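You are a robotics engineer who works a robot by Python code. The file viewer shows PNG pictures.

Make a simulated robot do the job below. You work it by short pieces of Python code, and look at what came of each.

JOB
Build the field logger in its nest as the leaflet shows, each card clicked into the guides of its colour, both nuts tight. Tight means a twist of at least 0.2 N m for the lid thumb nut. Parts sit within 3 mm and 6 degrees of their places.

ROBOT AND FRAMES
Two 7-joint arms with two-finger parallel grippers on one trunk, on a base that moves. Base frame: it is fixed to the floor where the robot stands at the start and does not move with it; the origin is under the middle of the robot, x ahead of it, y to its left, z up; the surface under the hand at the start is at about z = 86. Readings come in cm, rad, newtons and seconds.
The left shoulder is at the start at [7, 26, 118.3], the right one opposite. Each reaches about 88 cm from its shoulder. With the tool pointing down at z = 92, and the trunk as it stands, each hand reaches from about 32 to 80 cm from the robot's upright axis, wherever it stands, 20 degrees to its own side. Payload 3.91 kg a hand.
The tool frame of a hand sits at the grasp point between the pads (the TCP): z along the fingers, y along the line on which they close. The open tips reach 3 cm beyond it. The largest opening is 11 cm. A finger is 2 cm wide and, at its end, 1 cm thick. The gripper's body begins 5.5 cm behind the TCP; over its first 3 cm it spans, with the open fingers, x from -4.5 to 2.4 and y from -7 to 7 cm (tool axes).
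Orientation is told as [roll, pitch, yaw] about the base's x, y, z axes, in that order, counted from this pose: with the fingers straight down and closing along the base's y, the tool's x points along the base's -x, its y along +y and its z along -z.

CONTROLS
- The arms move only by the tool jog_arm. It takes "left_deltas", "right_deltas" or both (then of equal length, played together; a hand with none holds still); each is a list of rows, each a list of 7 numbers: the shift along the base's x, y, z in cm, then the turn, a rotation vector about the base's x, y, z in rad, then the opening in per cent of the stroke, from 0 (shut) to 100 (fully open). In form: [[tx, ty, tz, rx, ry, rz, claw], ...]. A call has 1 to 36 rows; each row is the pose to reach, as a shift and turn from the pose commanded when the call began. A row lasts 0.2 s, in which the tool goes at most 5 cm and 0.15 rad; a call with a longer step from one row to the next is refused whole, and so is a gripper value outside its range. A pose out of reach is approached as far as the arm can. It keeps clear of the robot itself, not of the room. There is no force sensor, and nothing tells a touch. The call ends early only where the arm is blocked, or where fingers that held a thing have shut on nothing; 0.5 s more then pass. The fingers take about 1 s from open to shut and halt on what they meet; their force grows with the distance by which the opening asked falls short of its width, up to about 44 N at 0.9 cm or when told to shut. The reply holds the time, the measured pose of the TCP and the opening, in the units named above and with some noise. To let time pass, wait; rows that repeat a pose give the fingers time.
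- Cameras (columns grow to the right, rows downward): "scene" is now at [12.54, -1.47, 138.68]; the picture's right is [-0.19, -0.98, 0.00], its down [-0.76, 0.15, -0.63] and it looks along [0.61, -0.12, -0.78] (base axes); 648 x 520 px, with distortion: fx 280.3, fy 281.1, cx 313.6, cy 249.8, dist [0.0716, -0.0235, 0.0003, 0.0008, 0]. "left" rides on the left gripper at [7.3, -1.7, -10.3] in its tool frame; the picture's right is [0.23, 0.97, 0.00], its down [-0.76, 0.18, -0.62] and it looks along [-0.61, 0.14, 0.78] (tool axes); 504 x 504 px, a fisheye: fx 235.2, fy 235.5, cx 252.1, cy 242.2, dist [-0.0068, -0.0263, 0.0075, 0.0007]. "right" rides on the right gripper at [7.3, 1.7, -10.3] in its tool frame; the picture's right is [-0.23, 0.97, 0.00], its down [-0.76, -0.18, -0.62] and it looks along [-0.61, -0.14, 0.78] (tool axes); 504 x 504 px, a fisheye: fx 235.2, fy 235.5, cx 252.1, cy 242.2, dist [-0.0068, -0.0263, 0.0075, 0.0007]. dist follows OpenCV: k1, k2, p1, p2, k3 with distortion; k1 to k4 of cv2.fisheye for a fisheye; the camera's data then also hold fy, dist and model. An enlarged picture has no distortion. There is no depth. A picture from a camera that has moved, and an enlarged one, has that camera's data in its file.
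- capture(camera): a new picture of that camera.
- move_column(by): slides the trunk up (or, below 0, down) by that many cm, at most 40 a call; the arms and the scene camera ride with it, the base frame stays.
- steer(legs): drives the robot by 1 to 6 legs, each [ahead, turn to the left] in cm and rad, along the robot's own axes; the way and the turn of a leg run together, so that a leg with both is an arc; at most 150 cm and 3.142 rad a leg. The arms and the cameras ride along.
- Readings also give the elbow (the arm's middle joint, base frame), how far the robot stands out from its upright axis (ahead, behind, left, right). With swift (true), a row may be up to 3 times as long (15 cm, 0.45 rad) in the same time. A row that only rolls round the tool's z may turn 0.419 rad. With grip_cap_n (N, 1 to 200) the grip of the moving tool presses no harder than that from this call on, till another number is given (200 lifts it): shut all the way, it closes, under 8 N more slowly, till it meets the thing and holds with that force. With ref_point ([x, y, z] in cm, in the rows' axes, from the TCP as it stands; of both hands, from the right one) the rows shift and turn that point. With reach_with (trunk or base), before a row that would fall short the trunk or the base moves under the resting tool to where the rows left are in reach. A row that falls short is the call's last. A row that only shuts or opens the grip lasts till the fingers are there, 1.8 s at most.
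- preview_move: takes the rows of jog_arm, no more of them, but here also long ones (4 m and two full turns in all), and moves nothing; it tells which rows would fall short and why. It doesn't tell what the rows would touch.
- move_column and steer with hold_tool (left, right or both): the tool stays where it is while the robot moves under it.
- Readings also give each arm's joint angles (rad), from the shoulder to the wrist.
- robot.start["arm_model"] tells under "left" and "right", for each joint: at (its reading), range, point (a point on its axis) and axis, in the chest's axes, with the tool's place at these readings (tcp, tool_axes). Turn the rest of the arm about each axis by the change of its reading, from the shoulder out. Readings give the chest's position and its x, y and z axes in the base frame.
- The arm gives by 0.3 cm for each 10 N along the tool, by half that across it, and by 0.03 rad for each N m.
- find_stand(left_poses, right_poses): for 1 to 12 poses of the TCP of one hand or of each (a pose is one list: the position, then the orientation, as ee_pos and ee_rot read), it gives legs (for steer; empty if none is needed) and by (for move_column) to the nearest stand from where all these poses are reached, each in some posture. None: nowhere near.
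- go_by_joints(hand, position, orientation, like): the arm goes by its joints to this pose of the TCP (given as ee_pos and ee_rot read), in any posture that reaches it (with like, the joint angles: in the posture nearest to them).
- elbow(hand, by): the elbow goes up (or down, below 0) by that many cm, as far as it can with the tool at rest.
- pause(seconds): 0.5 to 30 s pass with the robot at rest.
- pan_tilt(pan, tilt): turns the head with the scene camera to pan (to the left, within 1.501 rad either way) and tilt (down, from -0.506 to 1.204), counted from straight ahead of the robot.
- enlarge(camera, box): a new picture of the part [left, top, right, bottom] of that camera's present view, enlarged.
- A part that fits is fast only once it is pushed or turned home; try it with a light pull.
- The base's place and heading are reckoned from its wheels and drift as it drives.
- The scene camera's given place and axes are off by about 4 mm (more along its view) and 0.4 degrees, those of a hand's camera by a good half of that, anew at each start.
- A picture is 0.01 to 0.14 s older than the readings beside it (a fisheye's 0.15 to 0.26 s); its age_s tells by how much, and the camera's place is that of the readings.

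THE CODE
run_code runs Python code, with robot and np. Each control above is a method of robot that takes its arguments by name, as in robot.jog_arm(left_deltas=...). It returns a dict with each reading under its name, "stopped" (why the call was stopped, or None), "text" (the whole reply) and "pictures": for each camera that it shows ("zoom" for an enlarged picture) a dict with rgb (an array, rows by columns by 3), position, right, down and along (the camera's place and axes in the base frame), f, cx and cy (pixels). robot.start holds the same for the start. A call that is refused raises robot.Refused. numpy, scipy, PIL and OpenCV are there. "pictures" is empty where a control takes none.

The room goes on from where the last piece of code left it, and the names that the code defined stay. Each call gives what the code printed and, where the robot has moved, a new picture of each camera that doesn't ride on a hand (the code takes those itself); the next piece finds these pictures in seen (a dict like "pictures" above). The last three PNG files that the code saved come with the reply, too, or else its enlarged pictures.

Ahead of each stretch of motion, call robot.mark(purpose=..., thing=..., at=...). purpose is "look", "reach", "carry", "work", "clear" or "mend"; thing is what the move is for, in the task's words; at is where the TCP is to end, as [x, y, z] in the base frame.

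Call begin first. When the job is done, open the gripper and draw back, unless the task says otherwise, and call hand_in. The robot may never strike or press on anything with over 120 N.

Request:
begin()

```text
The code runs in /workdir/runs/start0.
clock: 0.0
left_ee_pos: [53.51, 27.53, 112.29]
left_ee_rot: [0.0, 0.0, -0.001]
left_opening: 10.97
left_joint angles: [2.244, 0.532, -2.019, 1.648, -1.459, 0.562, 2.585]
left_elbow: [34.39, 42.87, 138.79]
right_ee_pos: [35.93, -14.45, 122.77]
right_ee_rot: [0.0, 0.001, 0.0]
right_opening: 11.01
right_joint angles: [2.449, 0.424, -1.555, 2.096, -1.459, 0.88, -2.981]
right_elbow: [29.84, -38.59, 146.03]
trunk travel left (down, up): [-69.3, 24.7]
robot x, y, heading: [-0.04, -0.26, -0.001]
stands out: [58.8, 28.4, 50.8, 44.6]
chest position: [0.09, 0.0, 118.27]
chest axes: [[1.0, 0.0, -0.0002], [0.0, 1.0, 0.0], [0.0002, 0.0, 1.0]]
head pan, tilt: [-0.194, 0.894]
at 0 s; pictures: scene
```

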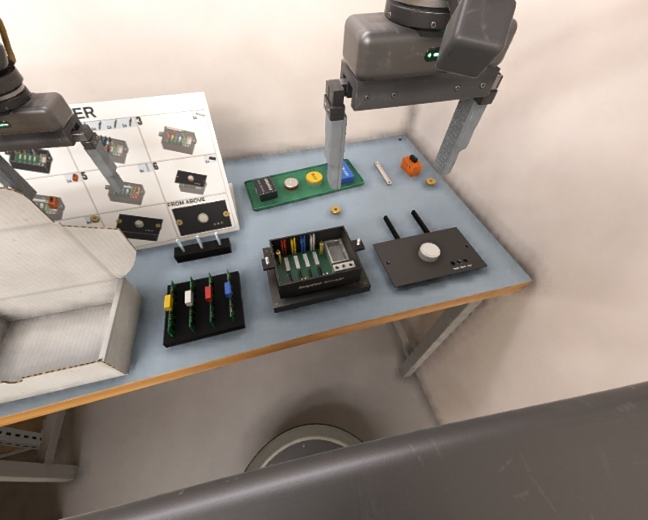

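```python
from PIL import Image
import os, json
print(robot.start.keys())
print(robot.start['arm_model'])
def save(p,name):
    Image.fromarray(np.asarray(p['rgb']).astype(np.uint8)).save(name)
r=robot.enlarge(camera='scene',box=[0,80,250,270]); save(r['pictures']['zoom'],'leaf.png'); print(r['text']); print({k:(v if k!='rgb' else v.shape) for k,v in r['pictures']['zoom'].items()})
r=robot.enlarge(camera='scene',box=[250,200,390,320]); save(r['pictures']['zoom'],'nest.png')
r=robot.capture(camera='left'); save(r['pictures']['left'],'left.png');print({k:(v if k!='rgb' else v.shape) for k,v in r['pictures']['left'].items()})
```

```text
dict_keys(['stopped', 'text', 'clock', 'left_ee_pos', 'left_ee_rot', 'left_opening', 'left_joint angles', 'left_elbow', 'right_ee_pos', 'right_ee_rot', 'right_opening', 'right_joint angles', 'right_elbow', 'trunk travel left (down, up)', 'robot x, y, heading', 'stands out', 'chest position', 'chest axes', 'head pan, tilt', 'pictures', 'arm_model'])
{'left': {'at': [2.24432, 0.53285, -2.01865, 1.64707, -1.45997, 0.56112, 2.58536], 'range': [[-1.15192, 2.96706], [-0.40143, 2.56563], [-2.56563, 2.56563], [0.03491, 2.51327], [-1.46608, 1.46608], [-2.00713, 2.00713], [-3.00197, 3.00197]], 'point': [[6.98, 18.77, 0.01], [6.98, 26.01, 0.01], [14.62, 31.78, 6.11], [34.4, 42.82, 20.18], [49.97, 25.34, 19.66], [53.47, 27.52, 13.1], [53.47, 27.52, 7.6]], 'axis': [[0.0, -1.0, 0.0], [-0.6239, 0.0, 0.7815], [-0.6732, -0.5079, -0.5374], [0.3905, 0.373, -0.8416], [-0.7191, -0.4472, -0.5319], [-0.5281, 0.8492, -0.0001], [0.0003, 0.0003, 1.0]], 'slides': [False, False, False, False, False, False, False], 'tcp': [53.47, 27.51, -5.9], 'tool_axes': [[-1.0, -0.0001, 0.0003], [-0.0001, 1.0, -0.0003], [-0.0003, -0.0003, -1.0]]}, 'right': {'at': [2.4494, 0.42359,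 -1.55491, 2.09666, -1.45997, 0.88034, -2.98015], 'range': [[-1.15192, 2.96706], [-0.40143, 2.56563], [-2.56563, 2.56563], [0.03491, 2.51327], [-1.46608, 1.46608], [-2.00713, 2.00713], [-3.00197, 3.00197]], 'point': [[6.98, -18.78, 0.01], [6.98, -26.02, 0.01], [13.58, -30.69, 7.98], [29.77, -38.75, 27.58], [29.96, -15.35, 28.35], [35.86, -14.38, 23.41], [35.86, -14.38, 17.91]], 'axis': [[0.0, -1.0, 0.0], [0.77, 0.0, -0.6381], [0.5817, -0.411, 0.7019], [-0.774, -0.0145, 0.633], [0.6286, 0.1021, 0.771], [-0.161, 0.987, 0.0005], [0.0, 0.0006, -1.0]], 'slides': [False, False, False, False, False, False, False], 'tcp': [35.86, -14.37, 4.41], 'tool_axes': [[-1.0, -0.0003, 0.0], [-0.0003, 1.0, 0.0006], [0.0, 0.0006, -1.0]]}}
2.74 times; it has an f, cx and cy of its own
{'position': array([ 12.54,  -1.47, 138.68]), 'right': array([-1.927e-01, -9.813e-01,  1.000e-04]), 'down': array([-0.7647,  0.1501, -0.6266]), 'along': array([ 0.6149, -0.1208, -0.7793]), 'f': 766.7, 'cx': 817.9, 'cy': 458.4, 'age_s': 0.034, 'rgb': (520, 648, 3)}
{'position': array([ 46.21,  25.87, 122.73]), 'right': array([-2.268e-01,  9.739e-01, -7.000e-04]), 'down': array([0.7613, 0.1778, 0.6237]), 'along': array([ 0.6075,  0.1409, -0.7817]), 'f': 235.2, 'cx': 252.1, 'cy': 242.2, 'fy': 235.5, 'dist': array([-0.0068, -0.0263,  0.0075,  0.0007]), 'model': 'fisheye', 'age_s': 0.201, 'rgb': (504, 504, 3)}
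at 0 s; pictures: leaf.png, nest.png, left.png
```

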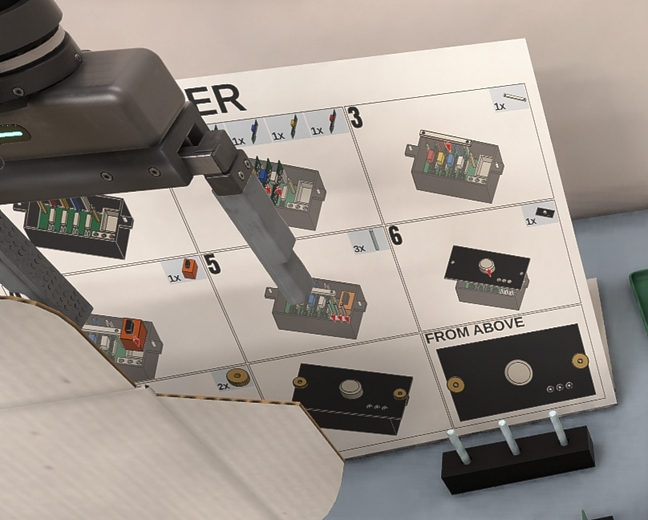

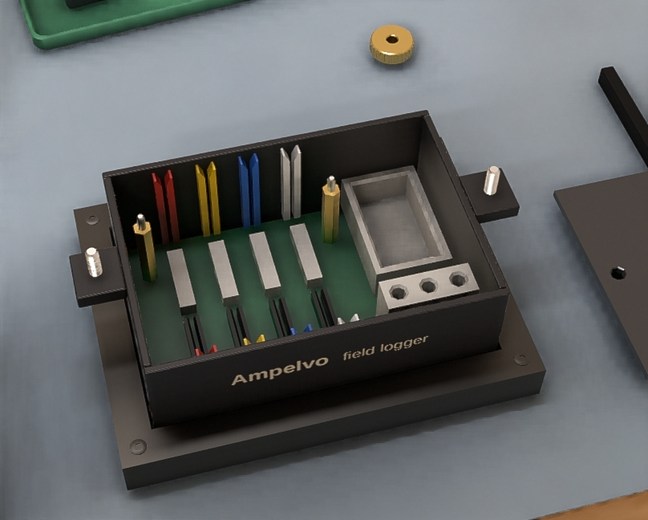

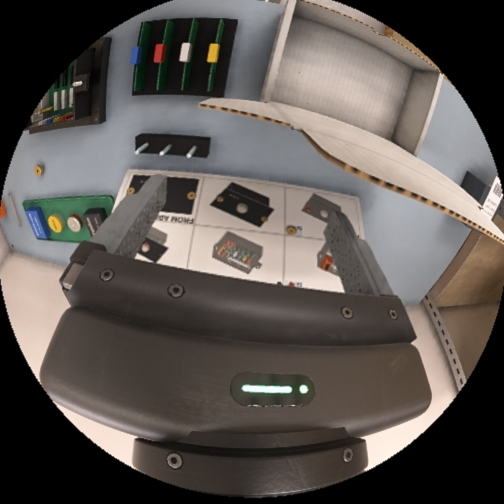

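```python
def zoom(cam,box,name,rot=False):
    r=robot.enlarge(camera=cam,box=box); p=r['pictures']['zoom']
    im=Image.fromarray(np.asarray(p['rgb']).astype(np.uint8))
    if rot: im=im.rotate(180)
    im.save(name); return p
z=zoom('scene',[130,100,230,180],'a.png')
z=zoom('scene',[70,110,150,175],'b.png')
z=zoom('left',[180,160,380,310],'c.png',True)
```

```text
at 0 s; pictures: a.png, b.png, c.png
```

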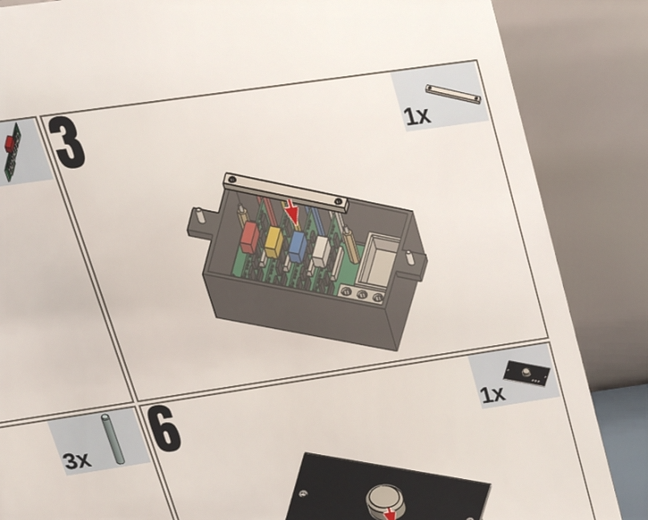

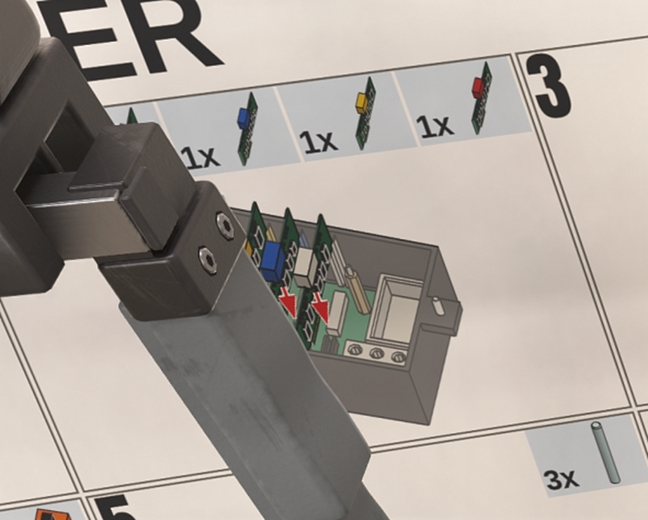

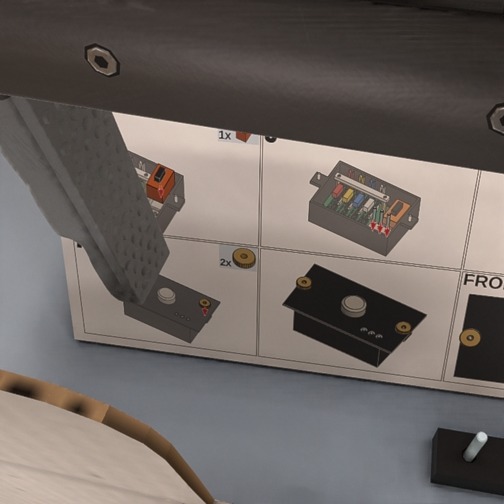

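```python
z=zoom('scene',[355,135,455,215],'a.png')
z=zoom('scene',[365,195,495,300],'b.png')
r=robot.capture(camera='right'); save(r['pictures']['right'],'right.png');
```

```text
at 0 s; pictures: a.png, b.png, right.png
```

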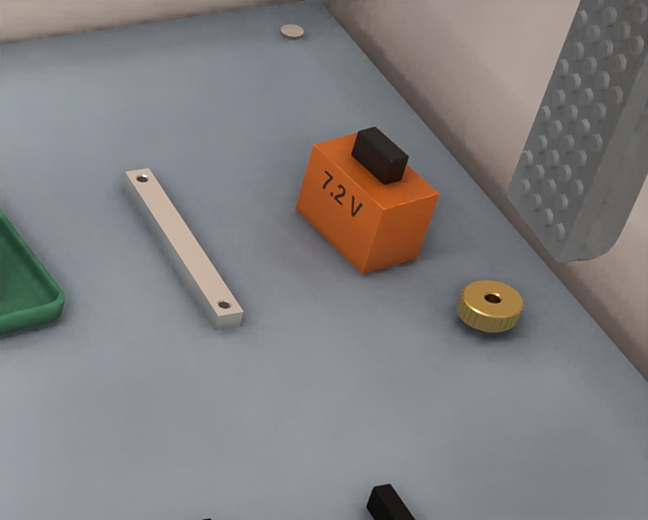

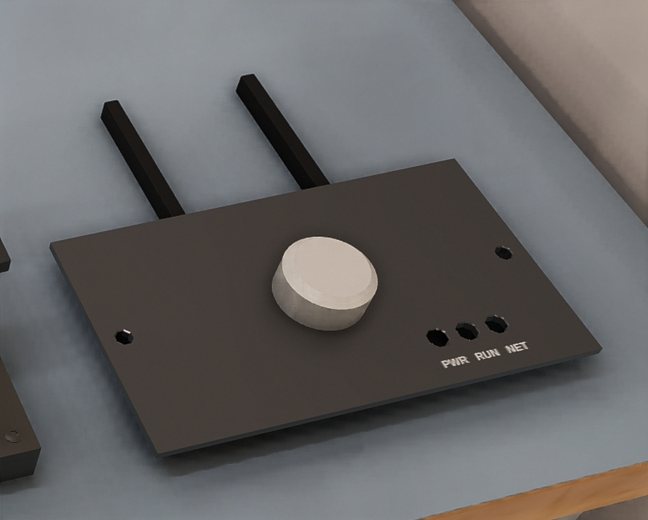

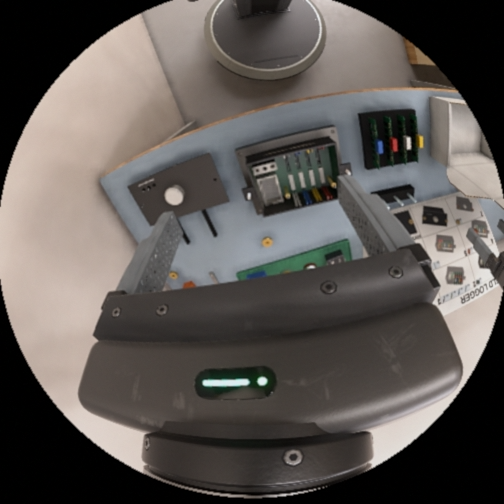

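```python
z=zoom('right',[390,185,504,315],'a.png',True)
z=zoom('right',[345,100,435,190],'b.png',True)
z=zoom('right',[230,115,360,225],'c.png',True)
```

```text
at 0 s; pictures: a.png, b.png, c.png
```

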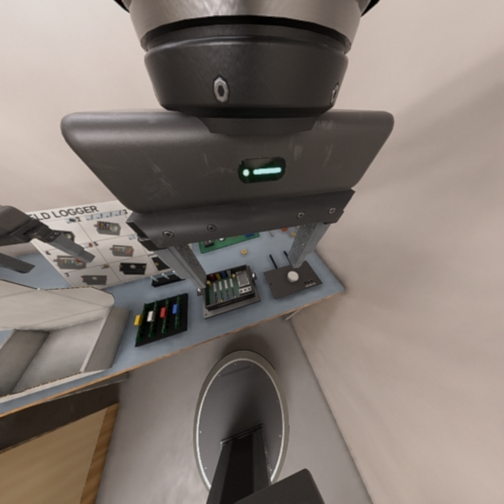

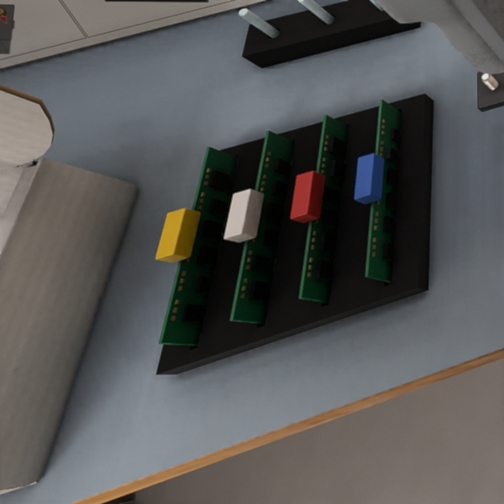

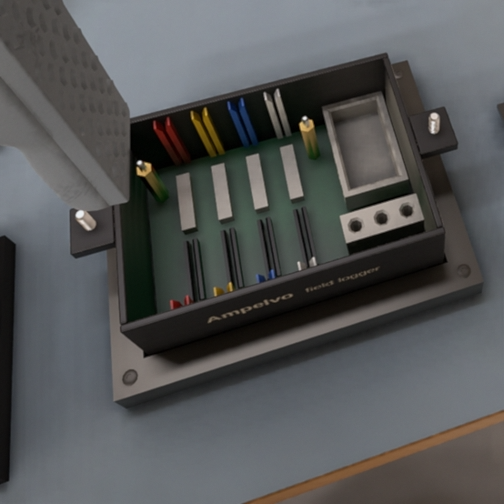

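```python
z=zoom('scene',[150,265,255,350],'a.png')
z=zoom('scene',[0,130,90,230],'b.png')
z=zoom('scene',[235,140,375,230],'c.png')
```

```text
at 0 s; pictures: a.png, b.png, c.png
```

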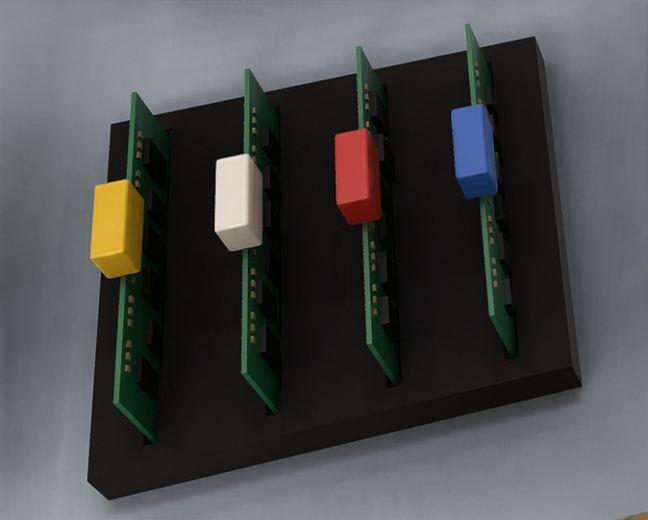

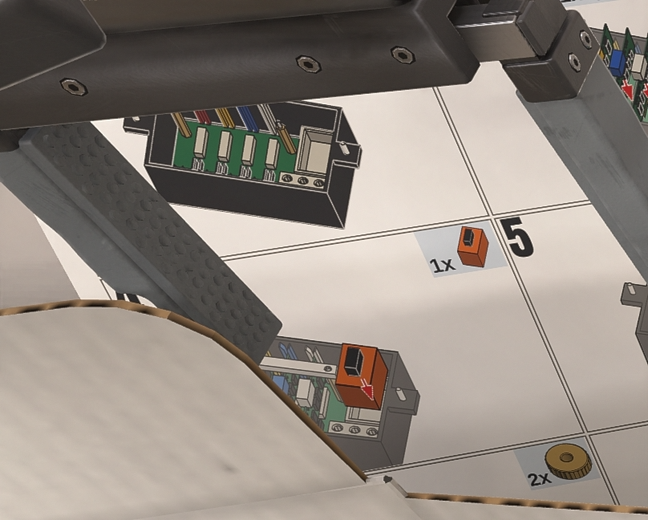

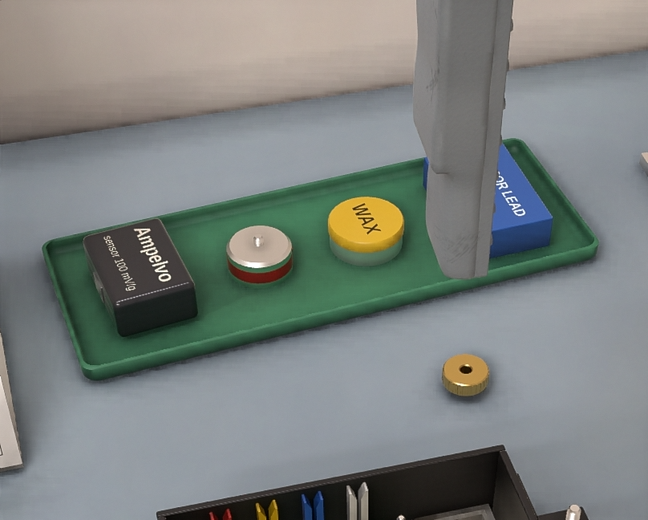

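```python
z=zoom('right',[420,235,480,305],'a.png',True)
z=zoom('right',[410,190,480,255],'b.png',True)
z=zoom('left',[205,225,275,280],'c.png',True)
```

```text
at 0 s; pictures: a.png, b.png, c.png
```

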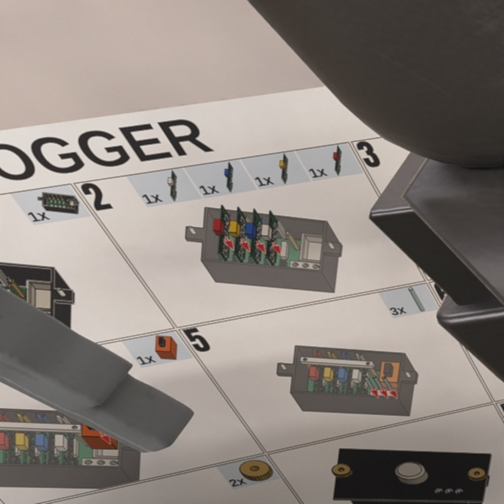

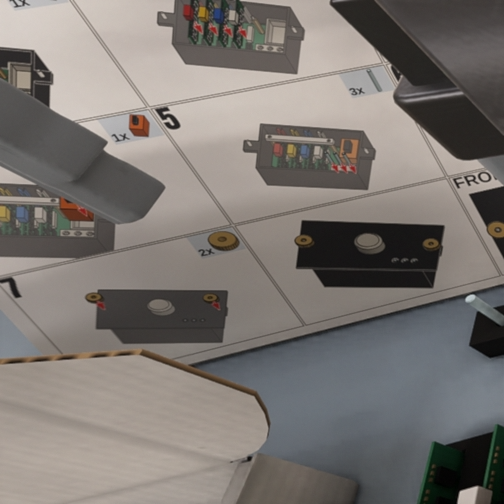

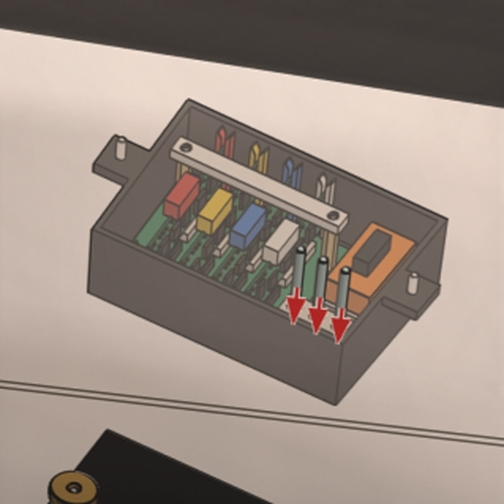

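```python
import cv2, pickle
from PIL import ImageDraw
from scipy.spatial.transform import Rotation as Rot
from scipy.optimize import least_squares
np.set_printoptions(precision=3,suppress=True,linewidth=150)
V={}
def Z(cam,box,key,show=True,rot=False):
    r=robot.enlarge(camera=cam,box=[float(b) for b in box]); p=dict(r['pictures']['zoom']); p['cam']=cam
    p['rd']={k:v for k,v in r.items() if k not in('pictures','text')}
    V[key]=p
    if show: 
        im=Image.fromarray(np.asarray(p['rgb']).astype(np.uint8))
        if rot: im=im.rotate(180)
        im.save(key+'.png')
    return p
def ray(p,u,v):
    d=np.array(p['along'])+np.array(p['right'])*(u-p['cx'])/p['f']+np.array(p['down'])*(v-p['cy'])/p['f']
    return np.array(p['position']),d/np.linalg.norm(d)
def onz(p,u,v,z):
    o,d=ray(p,u,v); return o+d*(z-o[2])/d[2]
def proj(p,X):
    X=np.asarray(X,float)-np.array(p['position'])
    z=X@np.array(p['along'])
    return np.stack([p['cx']+p['f']*(X@np.array(p['right']))/z,p['cy']+p['f']*(X@np.array(p['down']))/z],-1)
def tri(*obs):
    A=np.zeros((3,3));b=np.zeros(3);rs=[]
    for p,u,v in obs:
        if isinstance(p,str):p=V[p]
        o,d=ray(p,u,v);M=np.eye(3)-np.outer(d,d);A+=M;b+=M@o;rs.append((M,o))
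    X=np.linalg.solve(A,b);return X,np.array([np.linalg.norm(M@(X-o)) for M,o in rs])
p=Z('scene',[258,215,376,315],'s_case');print(p['f'],p['cx'],p['cy'],p['rd'])
p=Z('right',[235,118,355,222],'r_case');print(p['f'],p['cx'],p['cy'],p['position'],p['along'],p['right'],p['down'])
p=Z('left',[20,30,120,140],'l_case');print(p['f'],p['cx'],p['cy'],p['position'],p['along'],p['right'],p['down'])
```

```text
1465.1 306.5 181.2 {'stopped': None, '5.23 times; it has an f, cx and cy of its own': ''}
827.4 66.9 550.8 [ 28.67 -12.67 133.06] [ 0.608 -0.141 -0.782] [ 0.226  0.974 -0.   ] [ 0.761 -0.176  0.624]
312.6 670.2 670.2 [ 46.21  25.87 122.73] [ 0.608  0.141 -0.782] [-0.227  0.974 -0.001] [0.761 0.178 0.624]
at 0 s; pictures: s_case.png, r_case.png, l_case.png
```

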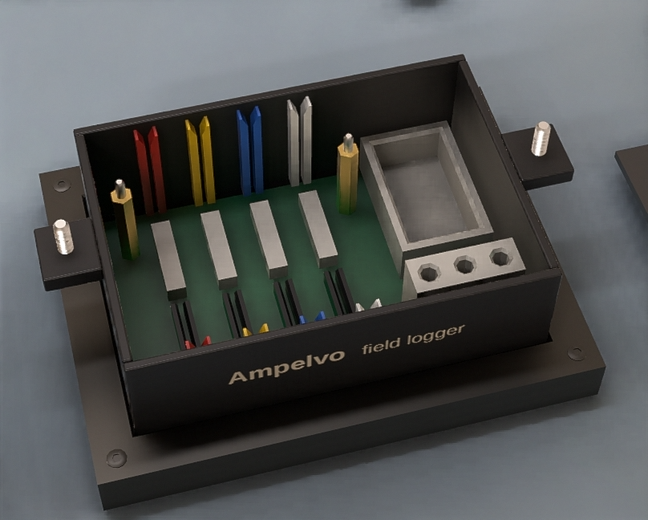

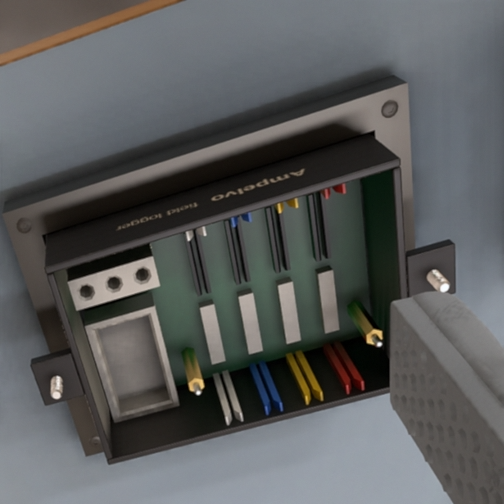

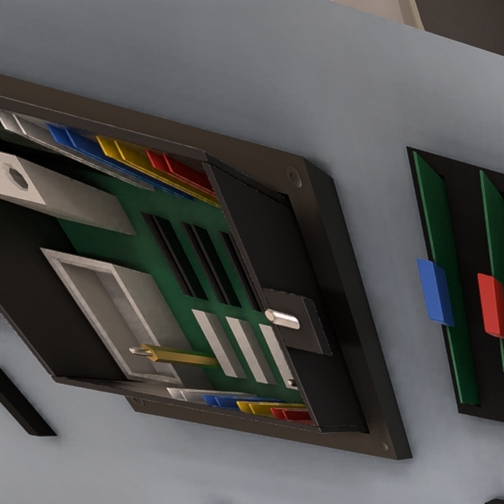

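```python
pts={
'studL':[('s_case',60,223),('r_case',444,287),('l_case',270,315)],
'studR':[('s_case',544,125),('r_case',56,395)],
'cFL':[('s_case',122,367),('r_case',399,161),('l_case',206,151)],
'cFR':[('s_case',561,268),('r_case',46,270)],
'cBR':[('s_case',462,55),('r_case',109,463),('l_case',52,381)],
'cBL':[('s_case',74,130),('l_case',314,429)],
'postR':[('s_case',348,136),('r_case',198,393),('l_case',131,351)],
'postL':[('s_case',119,182),('r_case',380,344)],
'h1':[('s_case',429,273),('r_case',143,275),('l_case',20,178)],
'h2':[('s_case',465,265),('r_case',115,283)],
'h3':[('s_case',501,258),('r_case',87,291)],
'nFL':[('s_case',116,458),('r_case',390,108),('l_case',294,178)],
'nFR':[('s_case',576,353),('r_case',25,225)],
'nestFLb':[('s_case',104,510),('r_case',393,75),('l_case',332,176)],
}
for k,o in pts.items():
    X,e=tri(*o);print(k,X,e)
```

```text
studL [46.88   1.282 94.832] [0.096 0.038 0.087]
studR [ 48.071 -17.883  95.038] [0.137 0.137]
cFL [41.155 -0.284 93.204] [0.088 0.107 0.19 ]
cFR [ 42.237 -16.977  93.584] [0.121 0.121]
cBR [ 53.776 -16.191  93.45 ] [0.127 0.116 0.022]
cBL [52.641  0.291 93.52 ] [0.019 0.019]
postR [ 50.924 -10.657  92.67 ] [0.104 0.106 0.029]
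postL [50.078 -1.135 92.991] [0.081 0.081]
h1 [ 44.2   -12.448  91.647] [0.135 0.15  0.133]
h2 [ 44.255 -13.924  91.851] [0.131 0.131]
h3 [ 44.352 -15.406  91.799] [0.145 0.145]
nFL [40.098  0.545 88.734] [0.06  0.039 0.044]
nFR [ 41.408 -18.029  88.578] [0.142 0.142]
nestFLb [39.131  1.349 86.568] [0.076 0.081 0.128]
at 0 s; pictures: none, as the robot has not moved
```

```python
p=Z('scene',[152,262,260,350],'s_rack');print(p['f'])
p=Z('right',[350,105,432,177],'r_rack');print(p['f'])
p=Z('left',[125,10,245,105],'l_rack');print(p['f'])
```

```text
1674.9
678.7
238.8
at 0 s; pictures: s_rack.png, r_rack.png, l_rack.png
```

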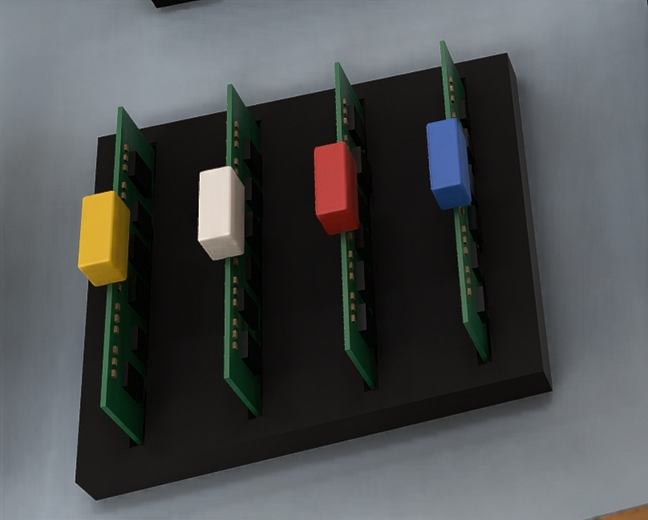

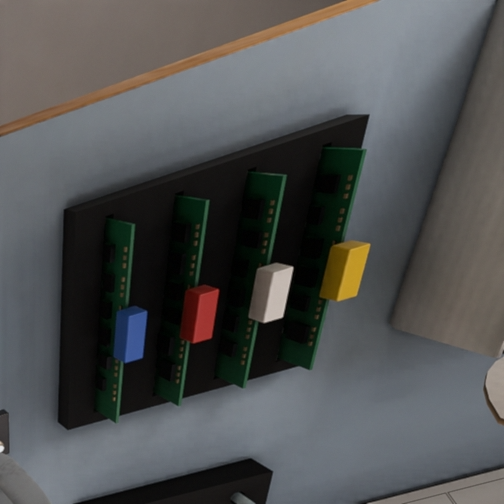

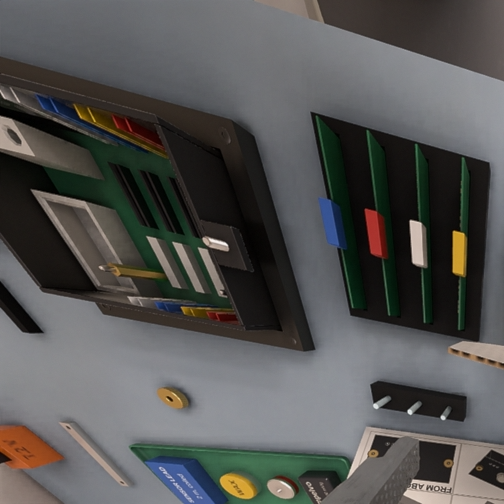

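```python
def rawproj(p,X):
    X=np.atleast_2d(np.asarray(X,float))-np.array(p['position'])
    c=np.stack([X@np.array(p['right']),X@np.array(p['down']),X@np.array(p['along'])],-1)
    k=np.array(p['dist'])
    if p.get('model')=='fisheye':
        r=np.hypot(c[:,0],c[:,1]);th=np.arctan2(r,c[:,2]);td=th*(1+k[0]*th**2+k[1]*th**4+k[2]*th**6+k[3]*th**8)
        s=td/np.maximum(r,1e-9);x=c[:,0]*s;y=c[:,1]*s
    else:
        x0=c[:,0]/c[:,2];y0=c[:,1]/c[:,2];r2=x0**2+y0**2;g=1+k[0]*r2+k[1]*r2**2+k[4]*r2**3
        x=x0*g+2*k[2]*x0*y0+k[3]*(r2+2*x0**2);y=y0*g+k[2]*(r2+2*y0**2)+2*k[3]*x0*y0
    return np.stack([p['cx']+p['f']*x,p['cy']+p['fy']*y],-1)
def orth(p):
    M=np.stack([p['right'],p['down'],p['along']],1);U,_,Vt=np.linalg.svd(M);return U@Vt
def look(cam,X,half,key,up=(1,0,0.3),N=800,show=True,gain=1.0,gamma=1.0,avg=1):
    """virtual pinhole aimed at X, covering +-half cm"""
    X=np.array(X,float)
    raw=robot.capture(camera=cam)['pictures'][cam]
    o=np.array(raw['position']);a=X-o;D=np.linalg.norm(a);a/=D
    r=np.cross(a,np.array(up,float));r/=np.linalg.norm(r);d=np.cross(a,r)
    cs=[X+half*(i*r+j*d) for i in(-1,0,1) for j in(-1,0,1)]
    uv=rawproj(raw,cs);H,W=raw['rgb'].shape[:2]
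    c=rawproj(raw,X)[0]
    lo=uv.min(0);hi=uv.max(0)
    if cam!='scene': lo=c+(lo-c)*0.85;hi=c+(hi-c)*0.85
    box=[max(0,int(lo[0])),max(0,int(lo[1])),min(W,int(hi[0])+1),min(H,int(hi[1])+1)]
    ims=[]
    for i in range(avg):
        z=robot.enlarge(camera=cam,box=box)['pictures']['zoom'];ims.append(np.asarray(z['rgb']).astype(np.float32))
    src=np.mean(ims,0)
    f=N/2/half*D
    K=np.array([[f,0,N/2],[0,f,N/2],[0,0,1]]);Kz=np.array([[z['f'],0,z['cx']],[0,z['f'],z['cy']],[0,0,1]])
    Rv=np.stack([r,d,a],1);Rz=orth(z)
    Hm=Kz@Rz.T@Rv@np.linalg.inv(K)
    img=cv2.warpPerspective(src,Hm,(N,N),flags=cv2.INTER_CUBIC|cv2.WARP_INVERSE_MAP)
    p=dict(rgb=np.clip(img,0,255).astype(np.uint8),position=np.array(z['position']),right=r,down=d,along=a,f=f,cx=N/2,cy=N/2,cam=cam,Rc=Rz,zf=z['f'])
    V[key]=p
    if show: disp(key,gain=gain,gamma=gamma)
    return p
def disp(key,lines=(),pts=(),gain=1.0,gamma=1.0,name=None,crop=None,ticks=True,P=None):
    p=V[key];img=np.asarray(p['rgb']).astype(np.float32)/255
    pr=P or proj
    img=np.clip((img*gain)**gamma*255,0,255).astype(np.uint8)
    s=1;x0=y0=0
    if crop is not None:
        x0,y0,x1,y1=crop;s=800/max(x1-x0,y1-y0)
        M=np.array([[s,0,-x0*s],[0,s,-y0*s]]);img=cv2.warpAffine(img,M,(int((x1-x0)*s),int((y1-y0)*s)),flags=cv2.INTER_CUBIC)
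    img=np.ascontiguousarray(img)
    T=lambda X:(pr(p,X)-[x0,y0])*s
    for L in lines:
        col=(0,255,255)
        if isinstance(L,tuple):L,col=L
        q=T(np.array(L));cv2.polylines(img,[np.round(q*16).astype(np.int32)],False,col,1,cv2.LINE_AA,4)
    for X in pts:
        q=T(np.array(X));cv2.drawMarker(img,tuple(int(round(t)) for t in q),(255,0,255),cv2.MARKER_CROSS,9,1)
    Image.fromarray(img).save((name or key)+'.png')
look('left',[45,14,91],9,'l_rack',gamma=0.7)
look('right',[45,14,91],9,'r_rack',gamma=0.7)
look('scene',[45,14,91],9,'s_rack',gamma=0.7)
```

```text
at 0 s; pictures: l_rack.png, r_rack.png, s_rack.png
```

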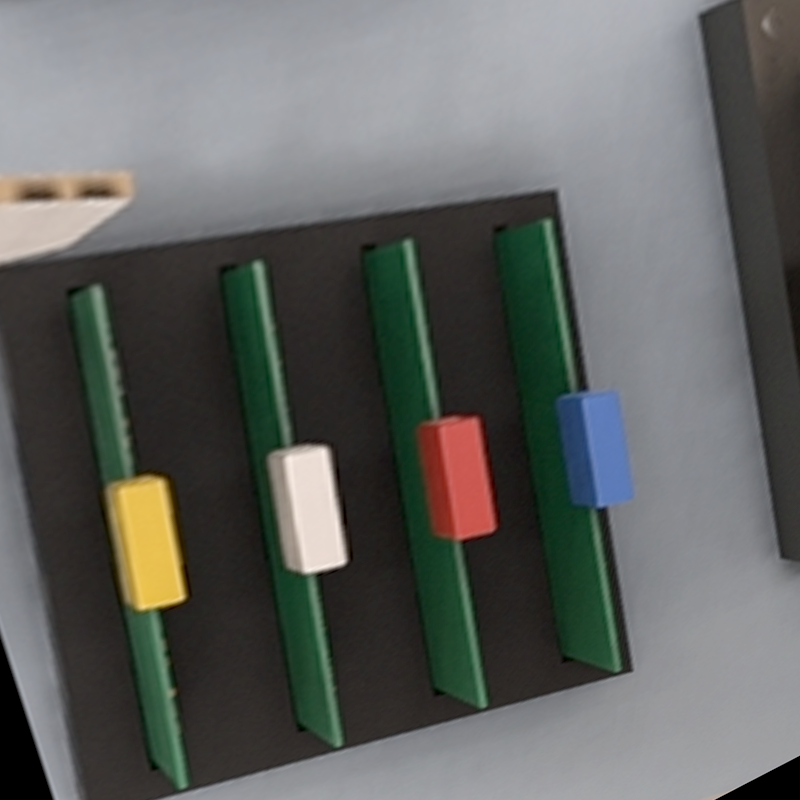

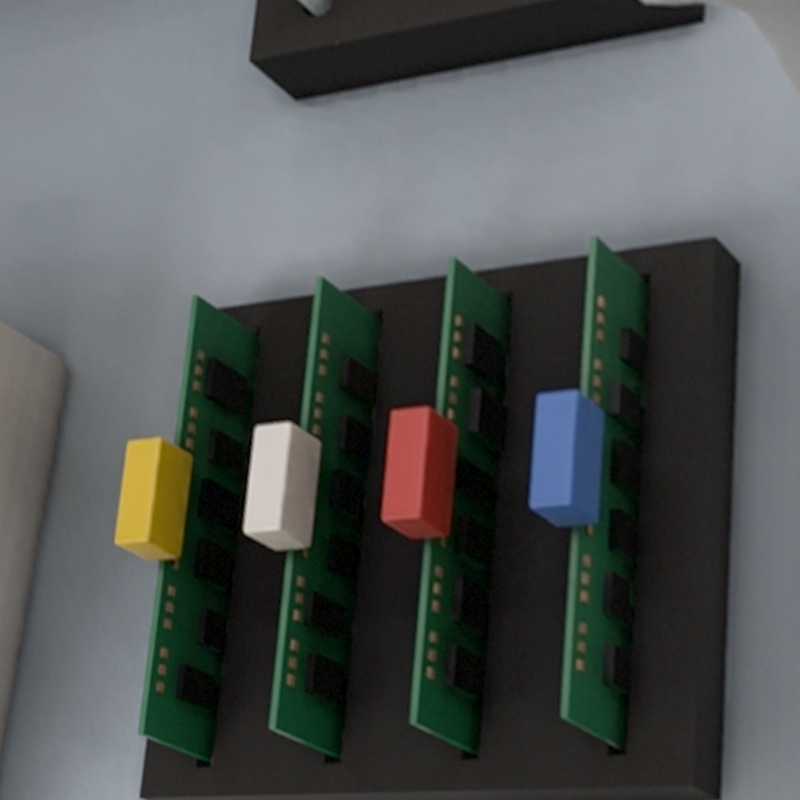

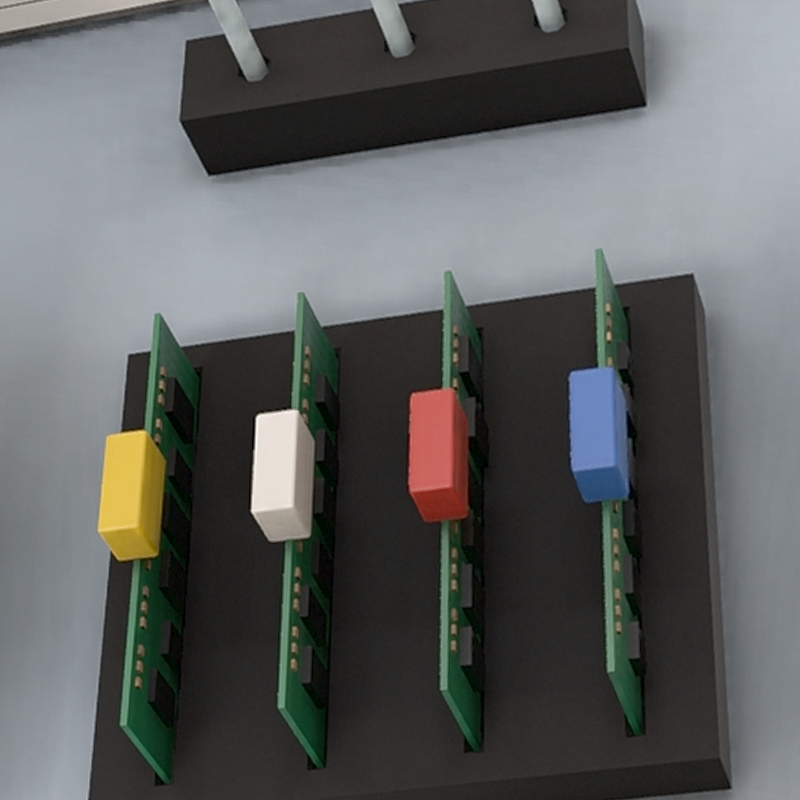

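```python
pts2={
'Yback':[('l_rack',98,286),('r_rack',195,296),('s_rack',157,314)],
'Yfront':[('l_rack',183,786),('r_rack',144,734),('s_rack',124,723)],
'Wback':[('l_rack',259,261),('r_rack',321,278),('s_rack',301,293)],
'Wfront':[('l_rack',339,745),('r_rack',274,729),('s_rack',281,707)],
'Rback':[('l_rack',410,239),('r_rack',453,258),('s_rack',448,271)],
'Rfront':[('l_rack',484,707),('r_rack',415,724),('s_rack',444,688)],
'Bback':[('l_rack',548,218),('r_rack',594,237),('s_rack',599,249)],
'Bfront':[('l_rack',618,670),('r_rack',565,716),('s_rack',611,670)],
'YtBL':[('l_rack',119,480),('r_rack',128,439),('s_rack',106,434)],
'YtBR':[('l_rack',168,475),('r_rack',161,437),('s_rack',146,430)],
'YtFL':[('l_rack',137,610),('r_rack',115,543),('s_rack',98,531)],
'YtFR':[('l_rack',187,601),('r_rack',150,543),('s_rack',140,528)],
'BtBL':[('l_rack',580,393),('r_rack',538,392),('s_rack',569,371)],
'BtBR':[('l_rack',617,390),('r_rack',578,390),('s_rack',612,367)],
'BtFL':[('l_rack',597,506),('r_rack',529,511),('s_rack',571,471)],
'BtFR':[('l_rack',634,499),('r_rack',571,510),('s_rack',616,467)],
'BtFRlow':[('r_rack',599,521),('s_rack',629,497)],
'YtFRlow':[('r_rack',181,557),('s_rack',159,554)],
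'rackBRtop':[('l_rack',556,189),('r_rack',716,238),('s_rack',693,274)],
'rackFRtop':[('l_rack',634,671),('s_rack',721,758)],
}
for k,o in pts2.items():
    X,e=tri(*o);print(k,X,e)
```

```text
Yback [48.098 20.383 90.82 ] [0.045 0.103 0.092]
Yfront [37.299 19.71  90.642] [0.069 0.08  0.115]
Wback [48.353 16.822 90.772] [0.041 0.098 0.091]
Wfront [37.508 16.149 90.68 ] [0.055 0.046 0.083]
Rback [48.573 13.25  90.815] [0.035 0.083 0.083]
Rfront [37.731 12.57  90.717] [0.072 0.037 0.088]
Bback [48.818  9.708 90.793] [0.035 0.076 0.091]
Bfront [37.982  9.022 90.725] [0.072 0.012 0.061]
YtBL [44.026 20.63  91.975] [0.073 0.123 0.063]
YtBR [44.01  19.632 92.039] [0.065 0.108 0.054]
YtFL [41.431 20.486 91.948] [0.074 0.058 0.12 ]
YtFR [41.43  19.465 91.967] [0.048 0.068 0.097]
BtBL [44.705  9.951 91.97 ] [0.026 0.043 0.061]
BtBR [44.689  8.997 91.999] [0.041 0.031 0.068]
BtFL [42.086  9.795 91.972] [0.042 0.063 0.09 ]
BtFR [42.107  8.823 91.965] [0.037 0.07  0.088]
BtFRlow [42.14   8.726 90.833] [0.022 0.022]
YtFRlow [41.313 19.224 91.094] [0.026 0.026]
rackBRtop [49.801  8.019 88.125] [0.065 0.051 0.111]
rackFRtop [37.172  7.163 88.054] [0.061 0.061]
at 0 s; pictures: none, as the robot has not moved
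```

```python
look('left',[47.5,-8.3,91],11,'l_c',gamma=0.6,N=1100)
look('right',[47.5,-8.3,91],11,'r_c',gamma=0.6,N=1100)
look('scene',[47.5,-8.3,91],11,'s_c',gamma=0.6,N=1100)
print([V[k]['zf'] for k in('l_c','r_c','s_c')])
```

```text
[304.1, 928.2, 1182.4]
at 0 s; pictures: l_c.png, r_c.png, s_c.png
```

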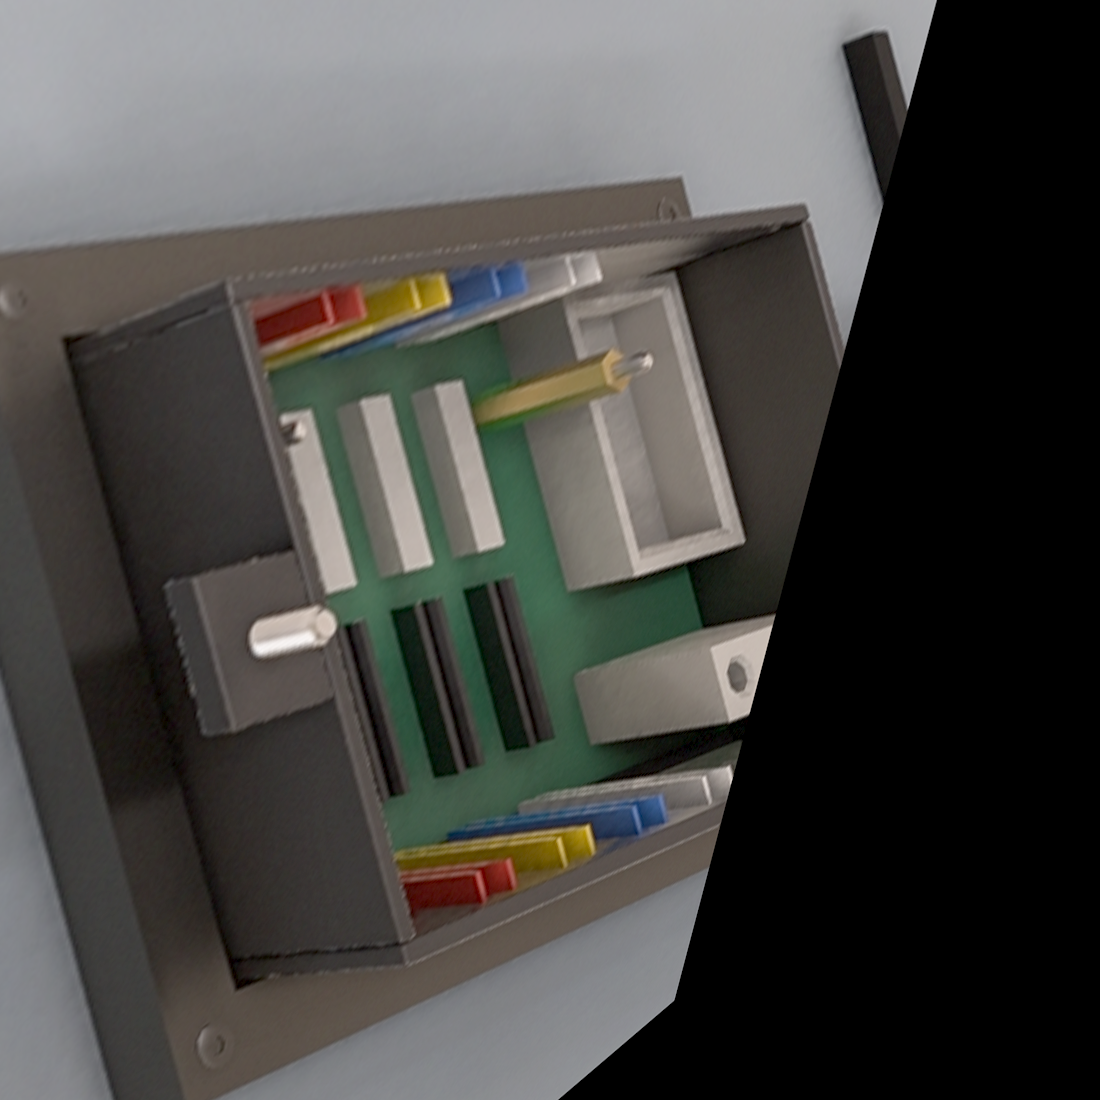

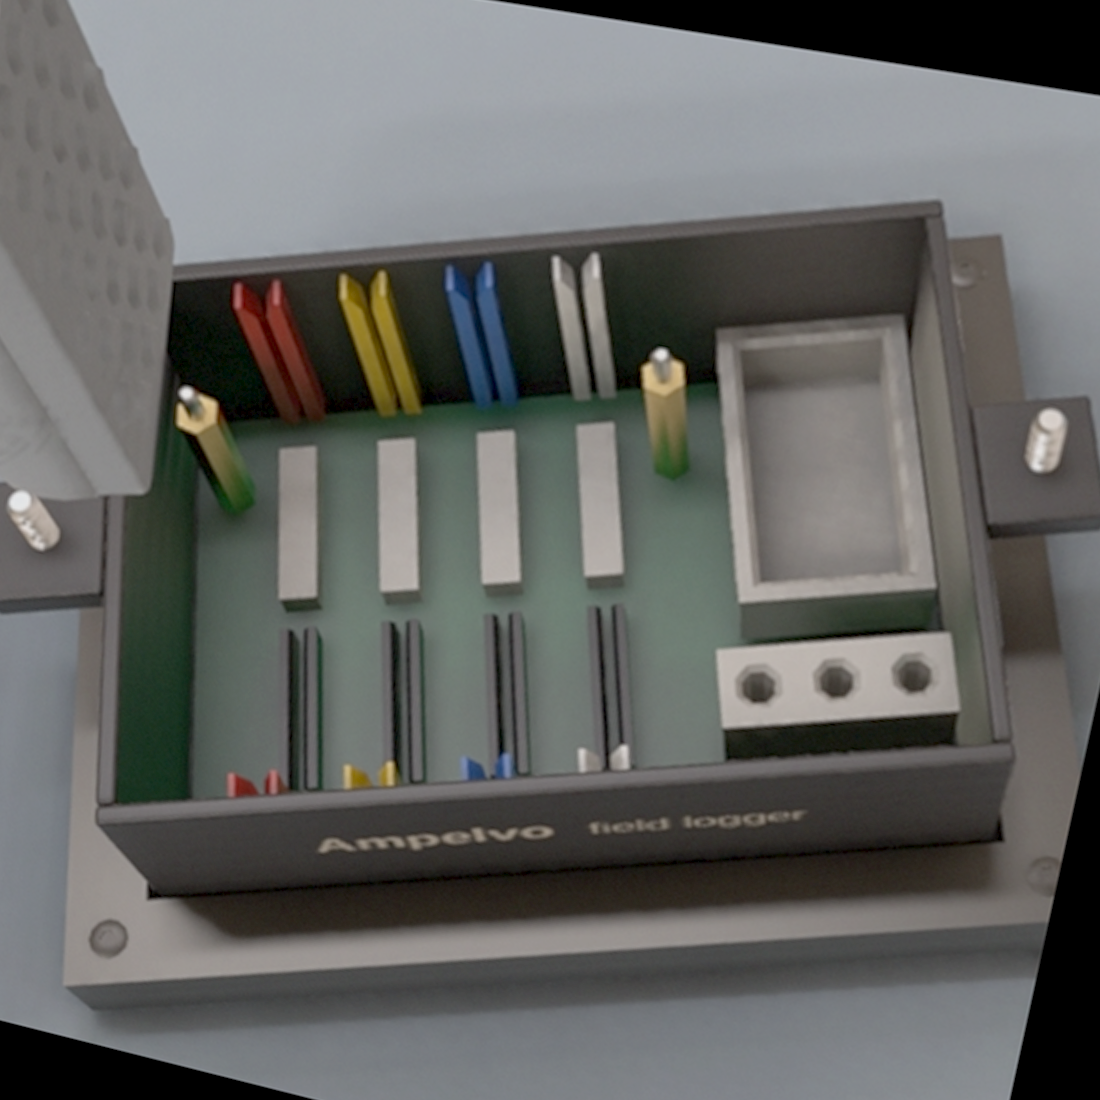

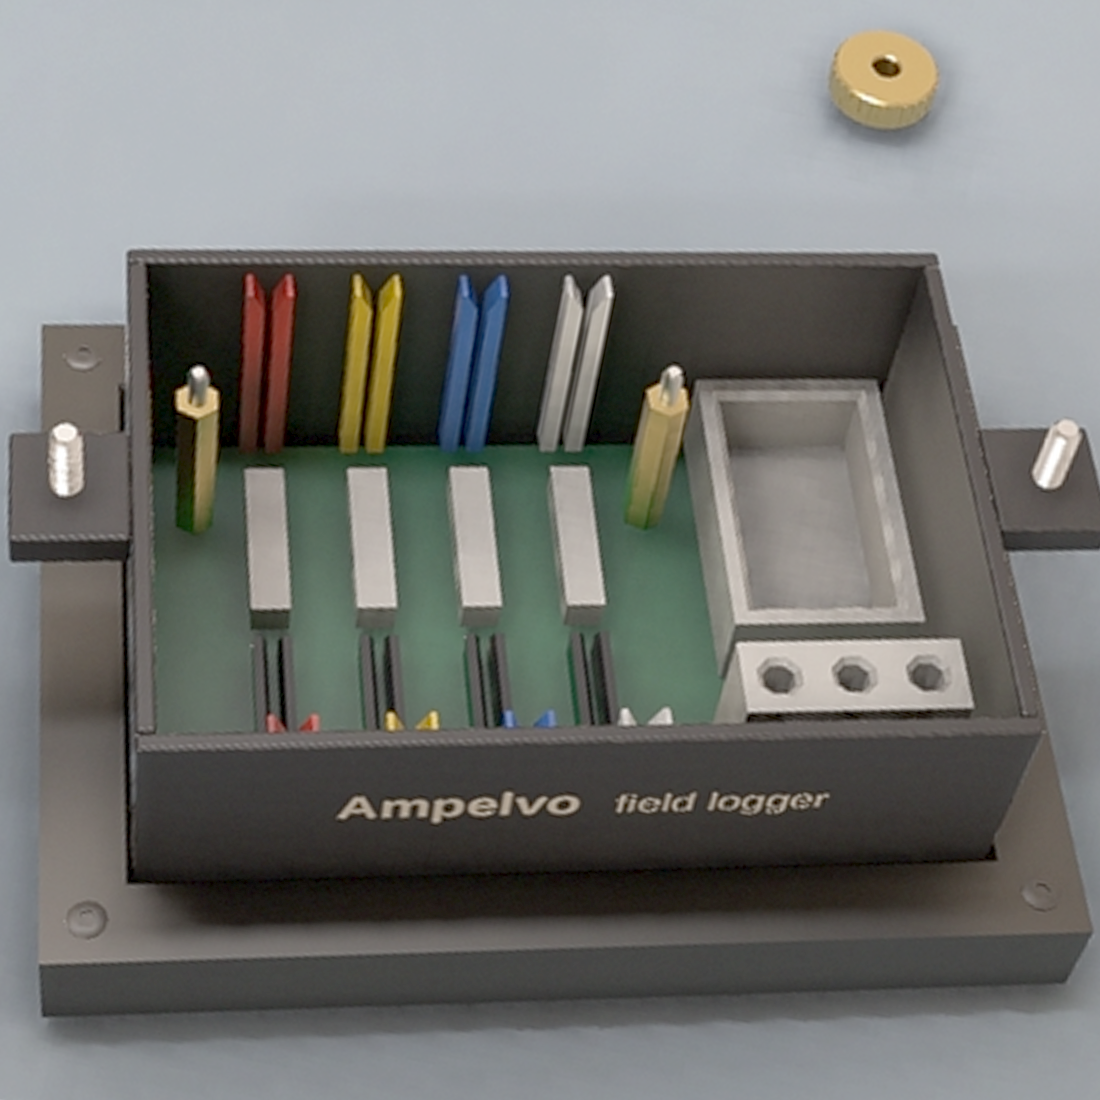

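```python
look('left',[54.5,14,89],7,'l_p',gamma=0.7)
look('right',[54.5,14,89],7,'r_p',gamma=0.7)
look('scene',[54.5,14,89],7,'s_p',gamma=0.7)
```

```text
at 0 s; pictures: l_p.png, r_p.png, s_p.png
```

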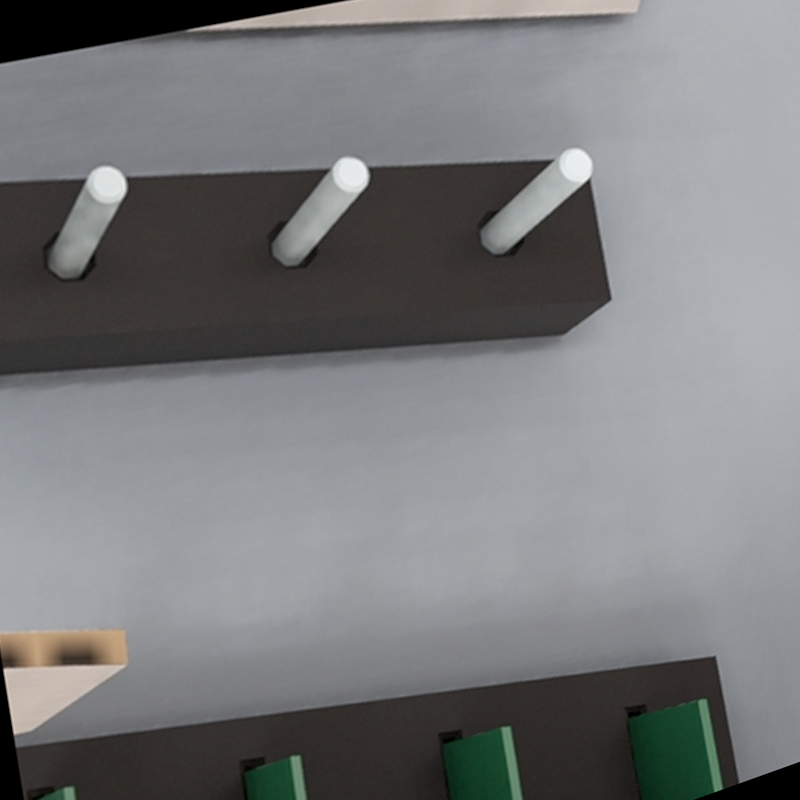

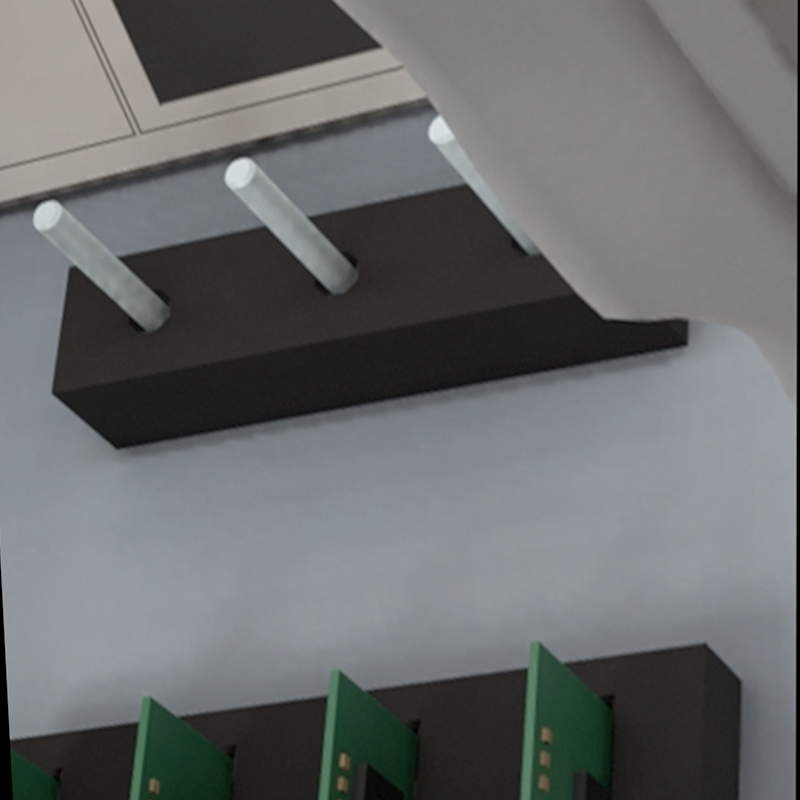

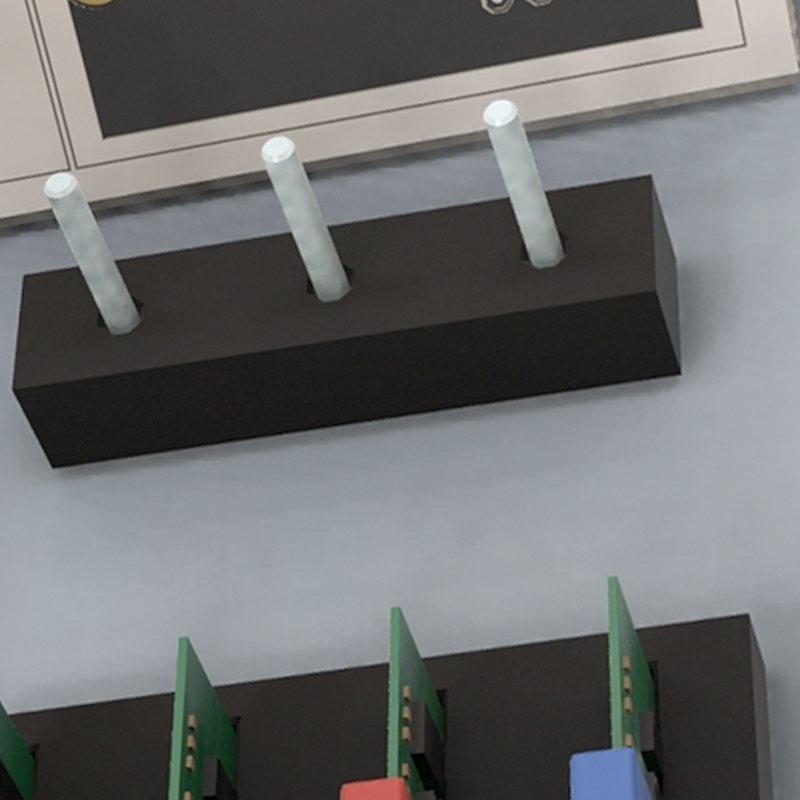

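```python
look('left',[46,27,97],14,'l_b')
look('right',[46,27,97],14,'r_b')
look('scene',[46,27,97],14,'s_b')
```

```text
at 0 s; pictures: l_b.png, r_b.png, s_b.png
```

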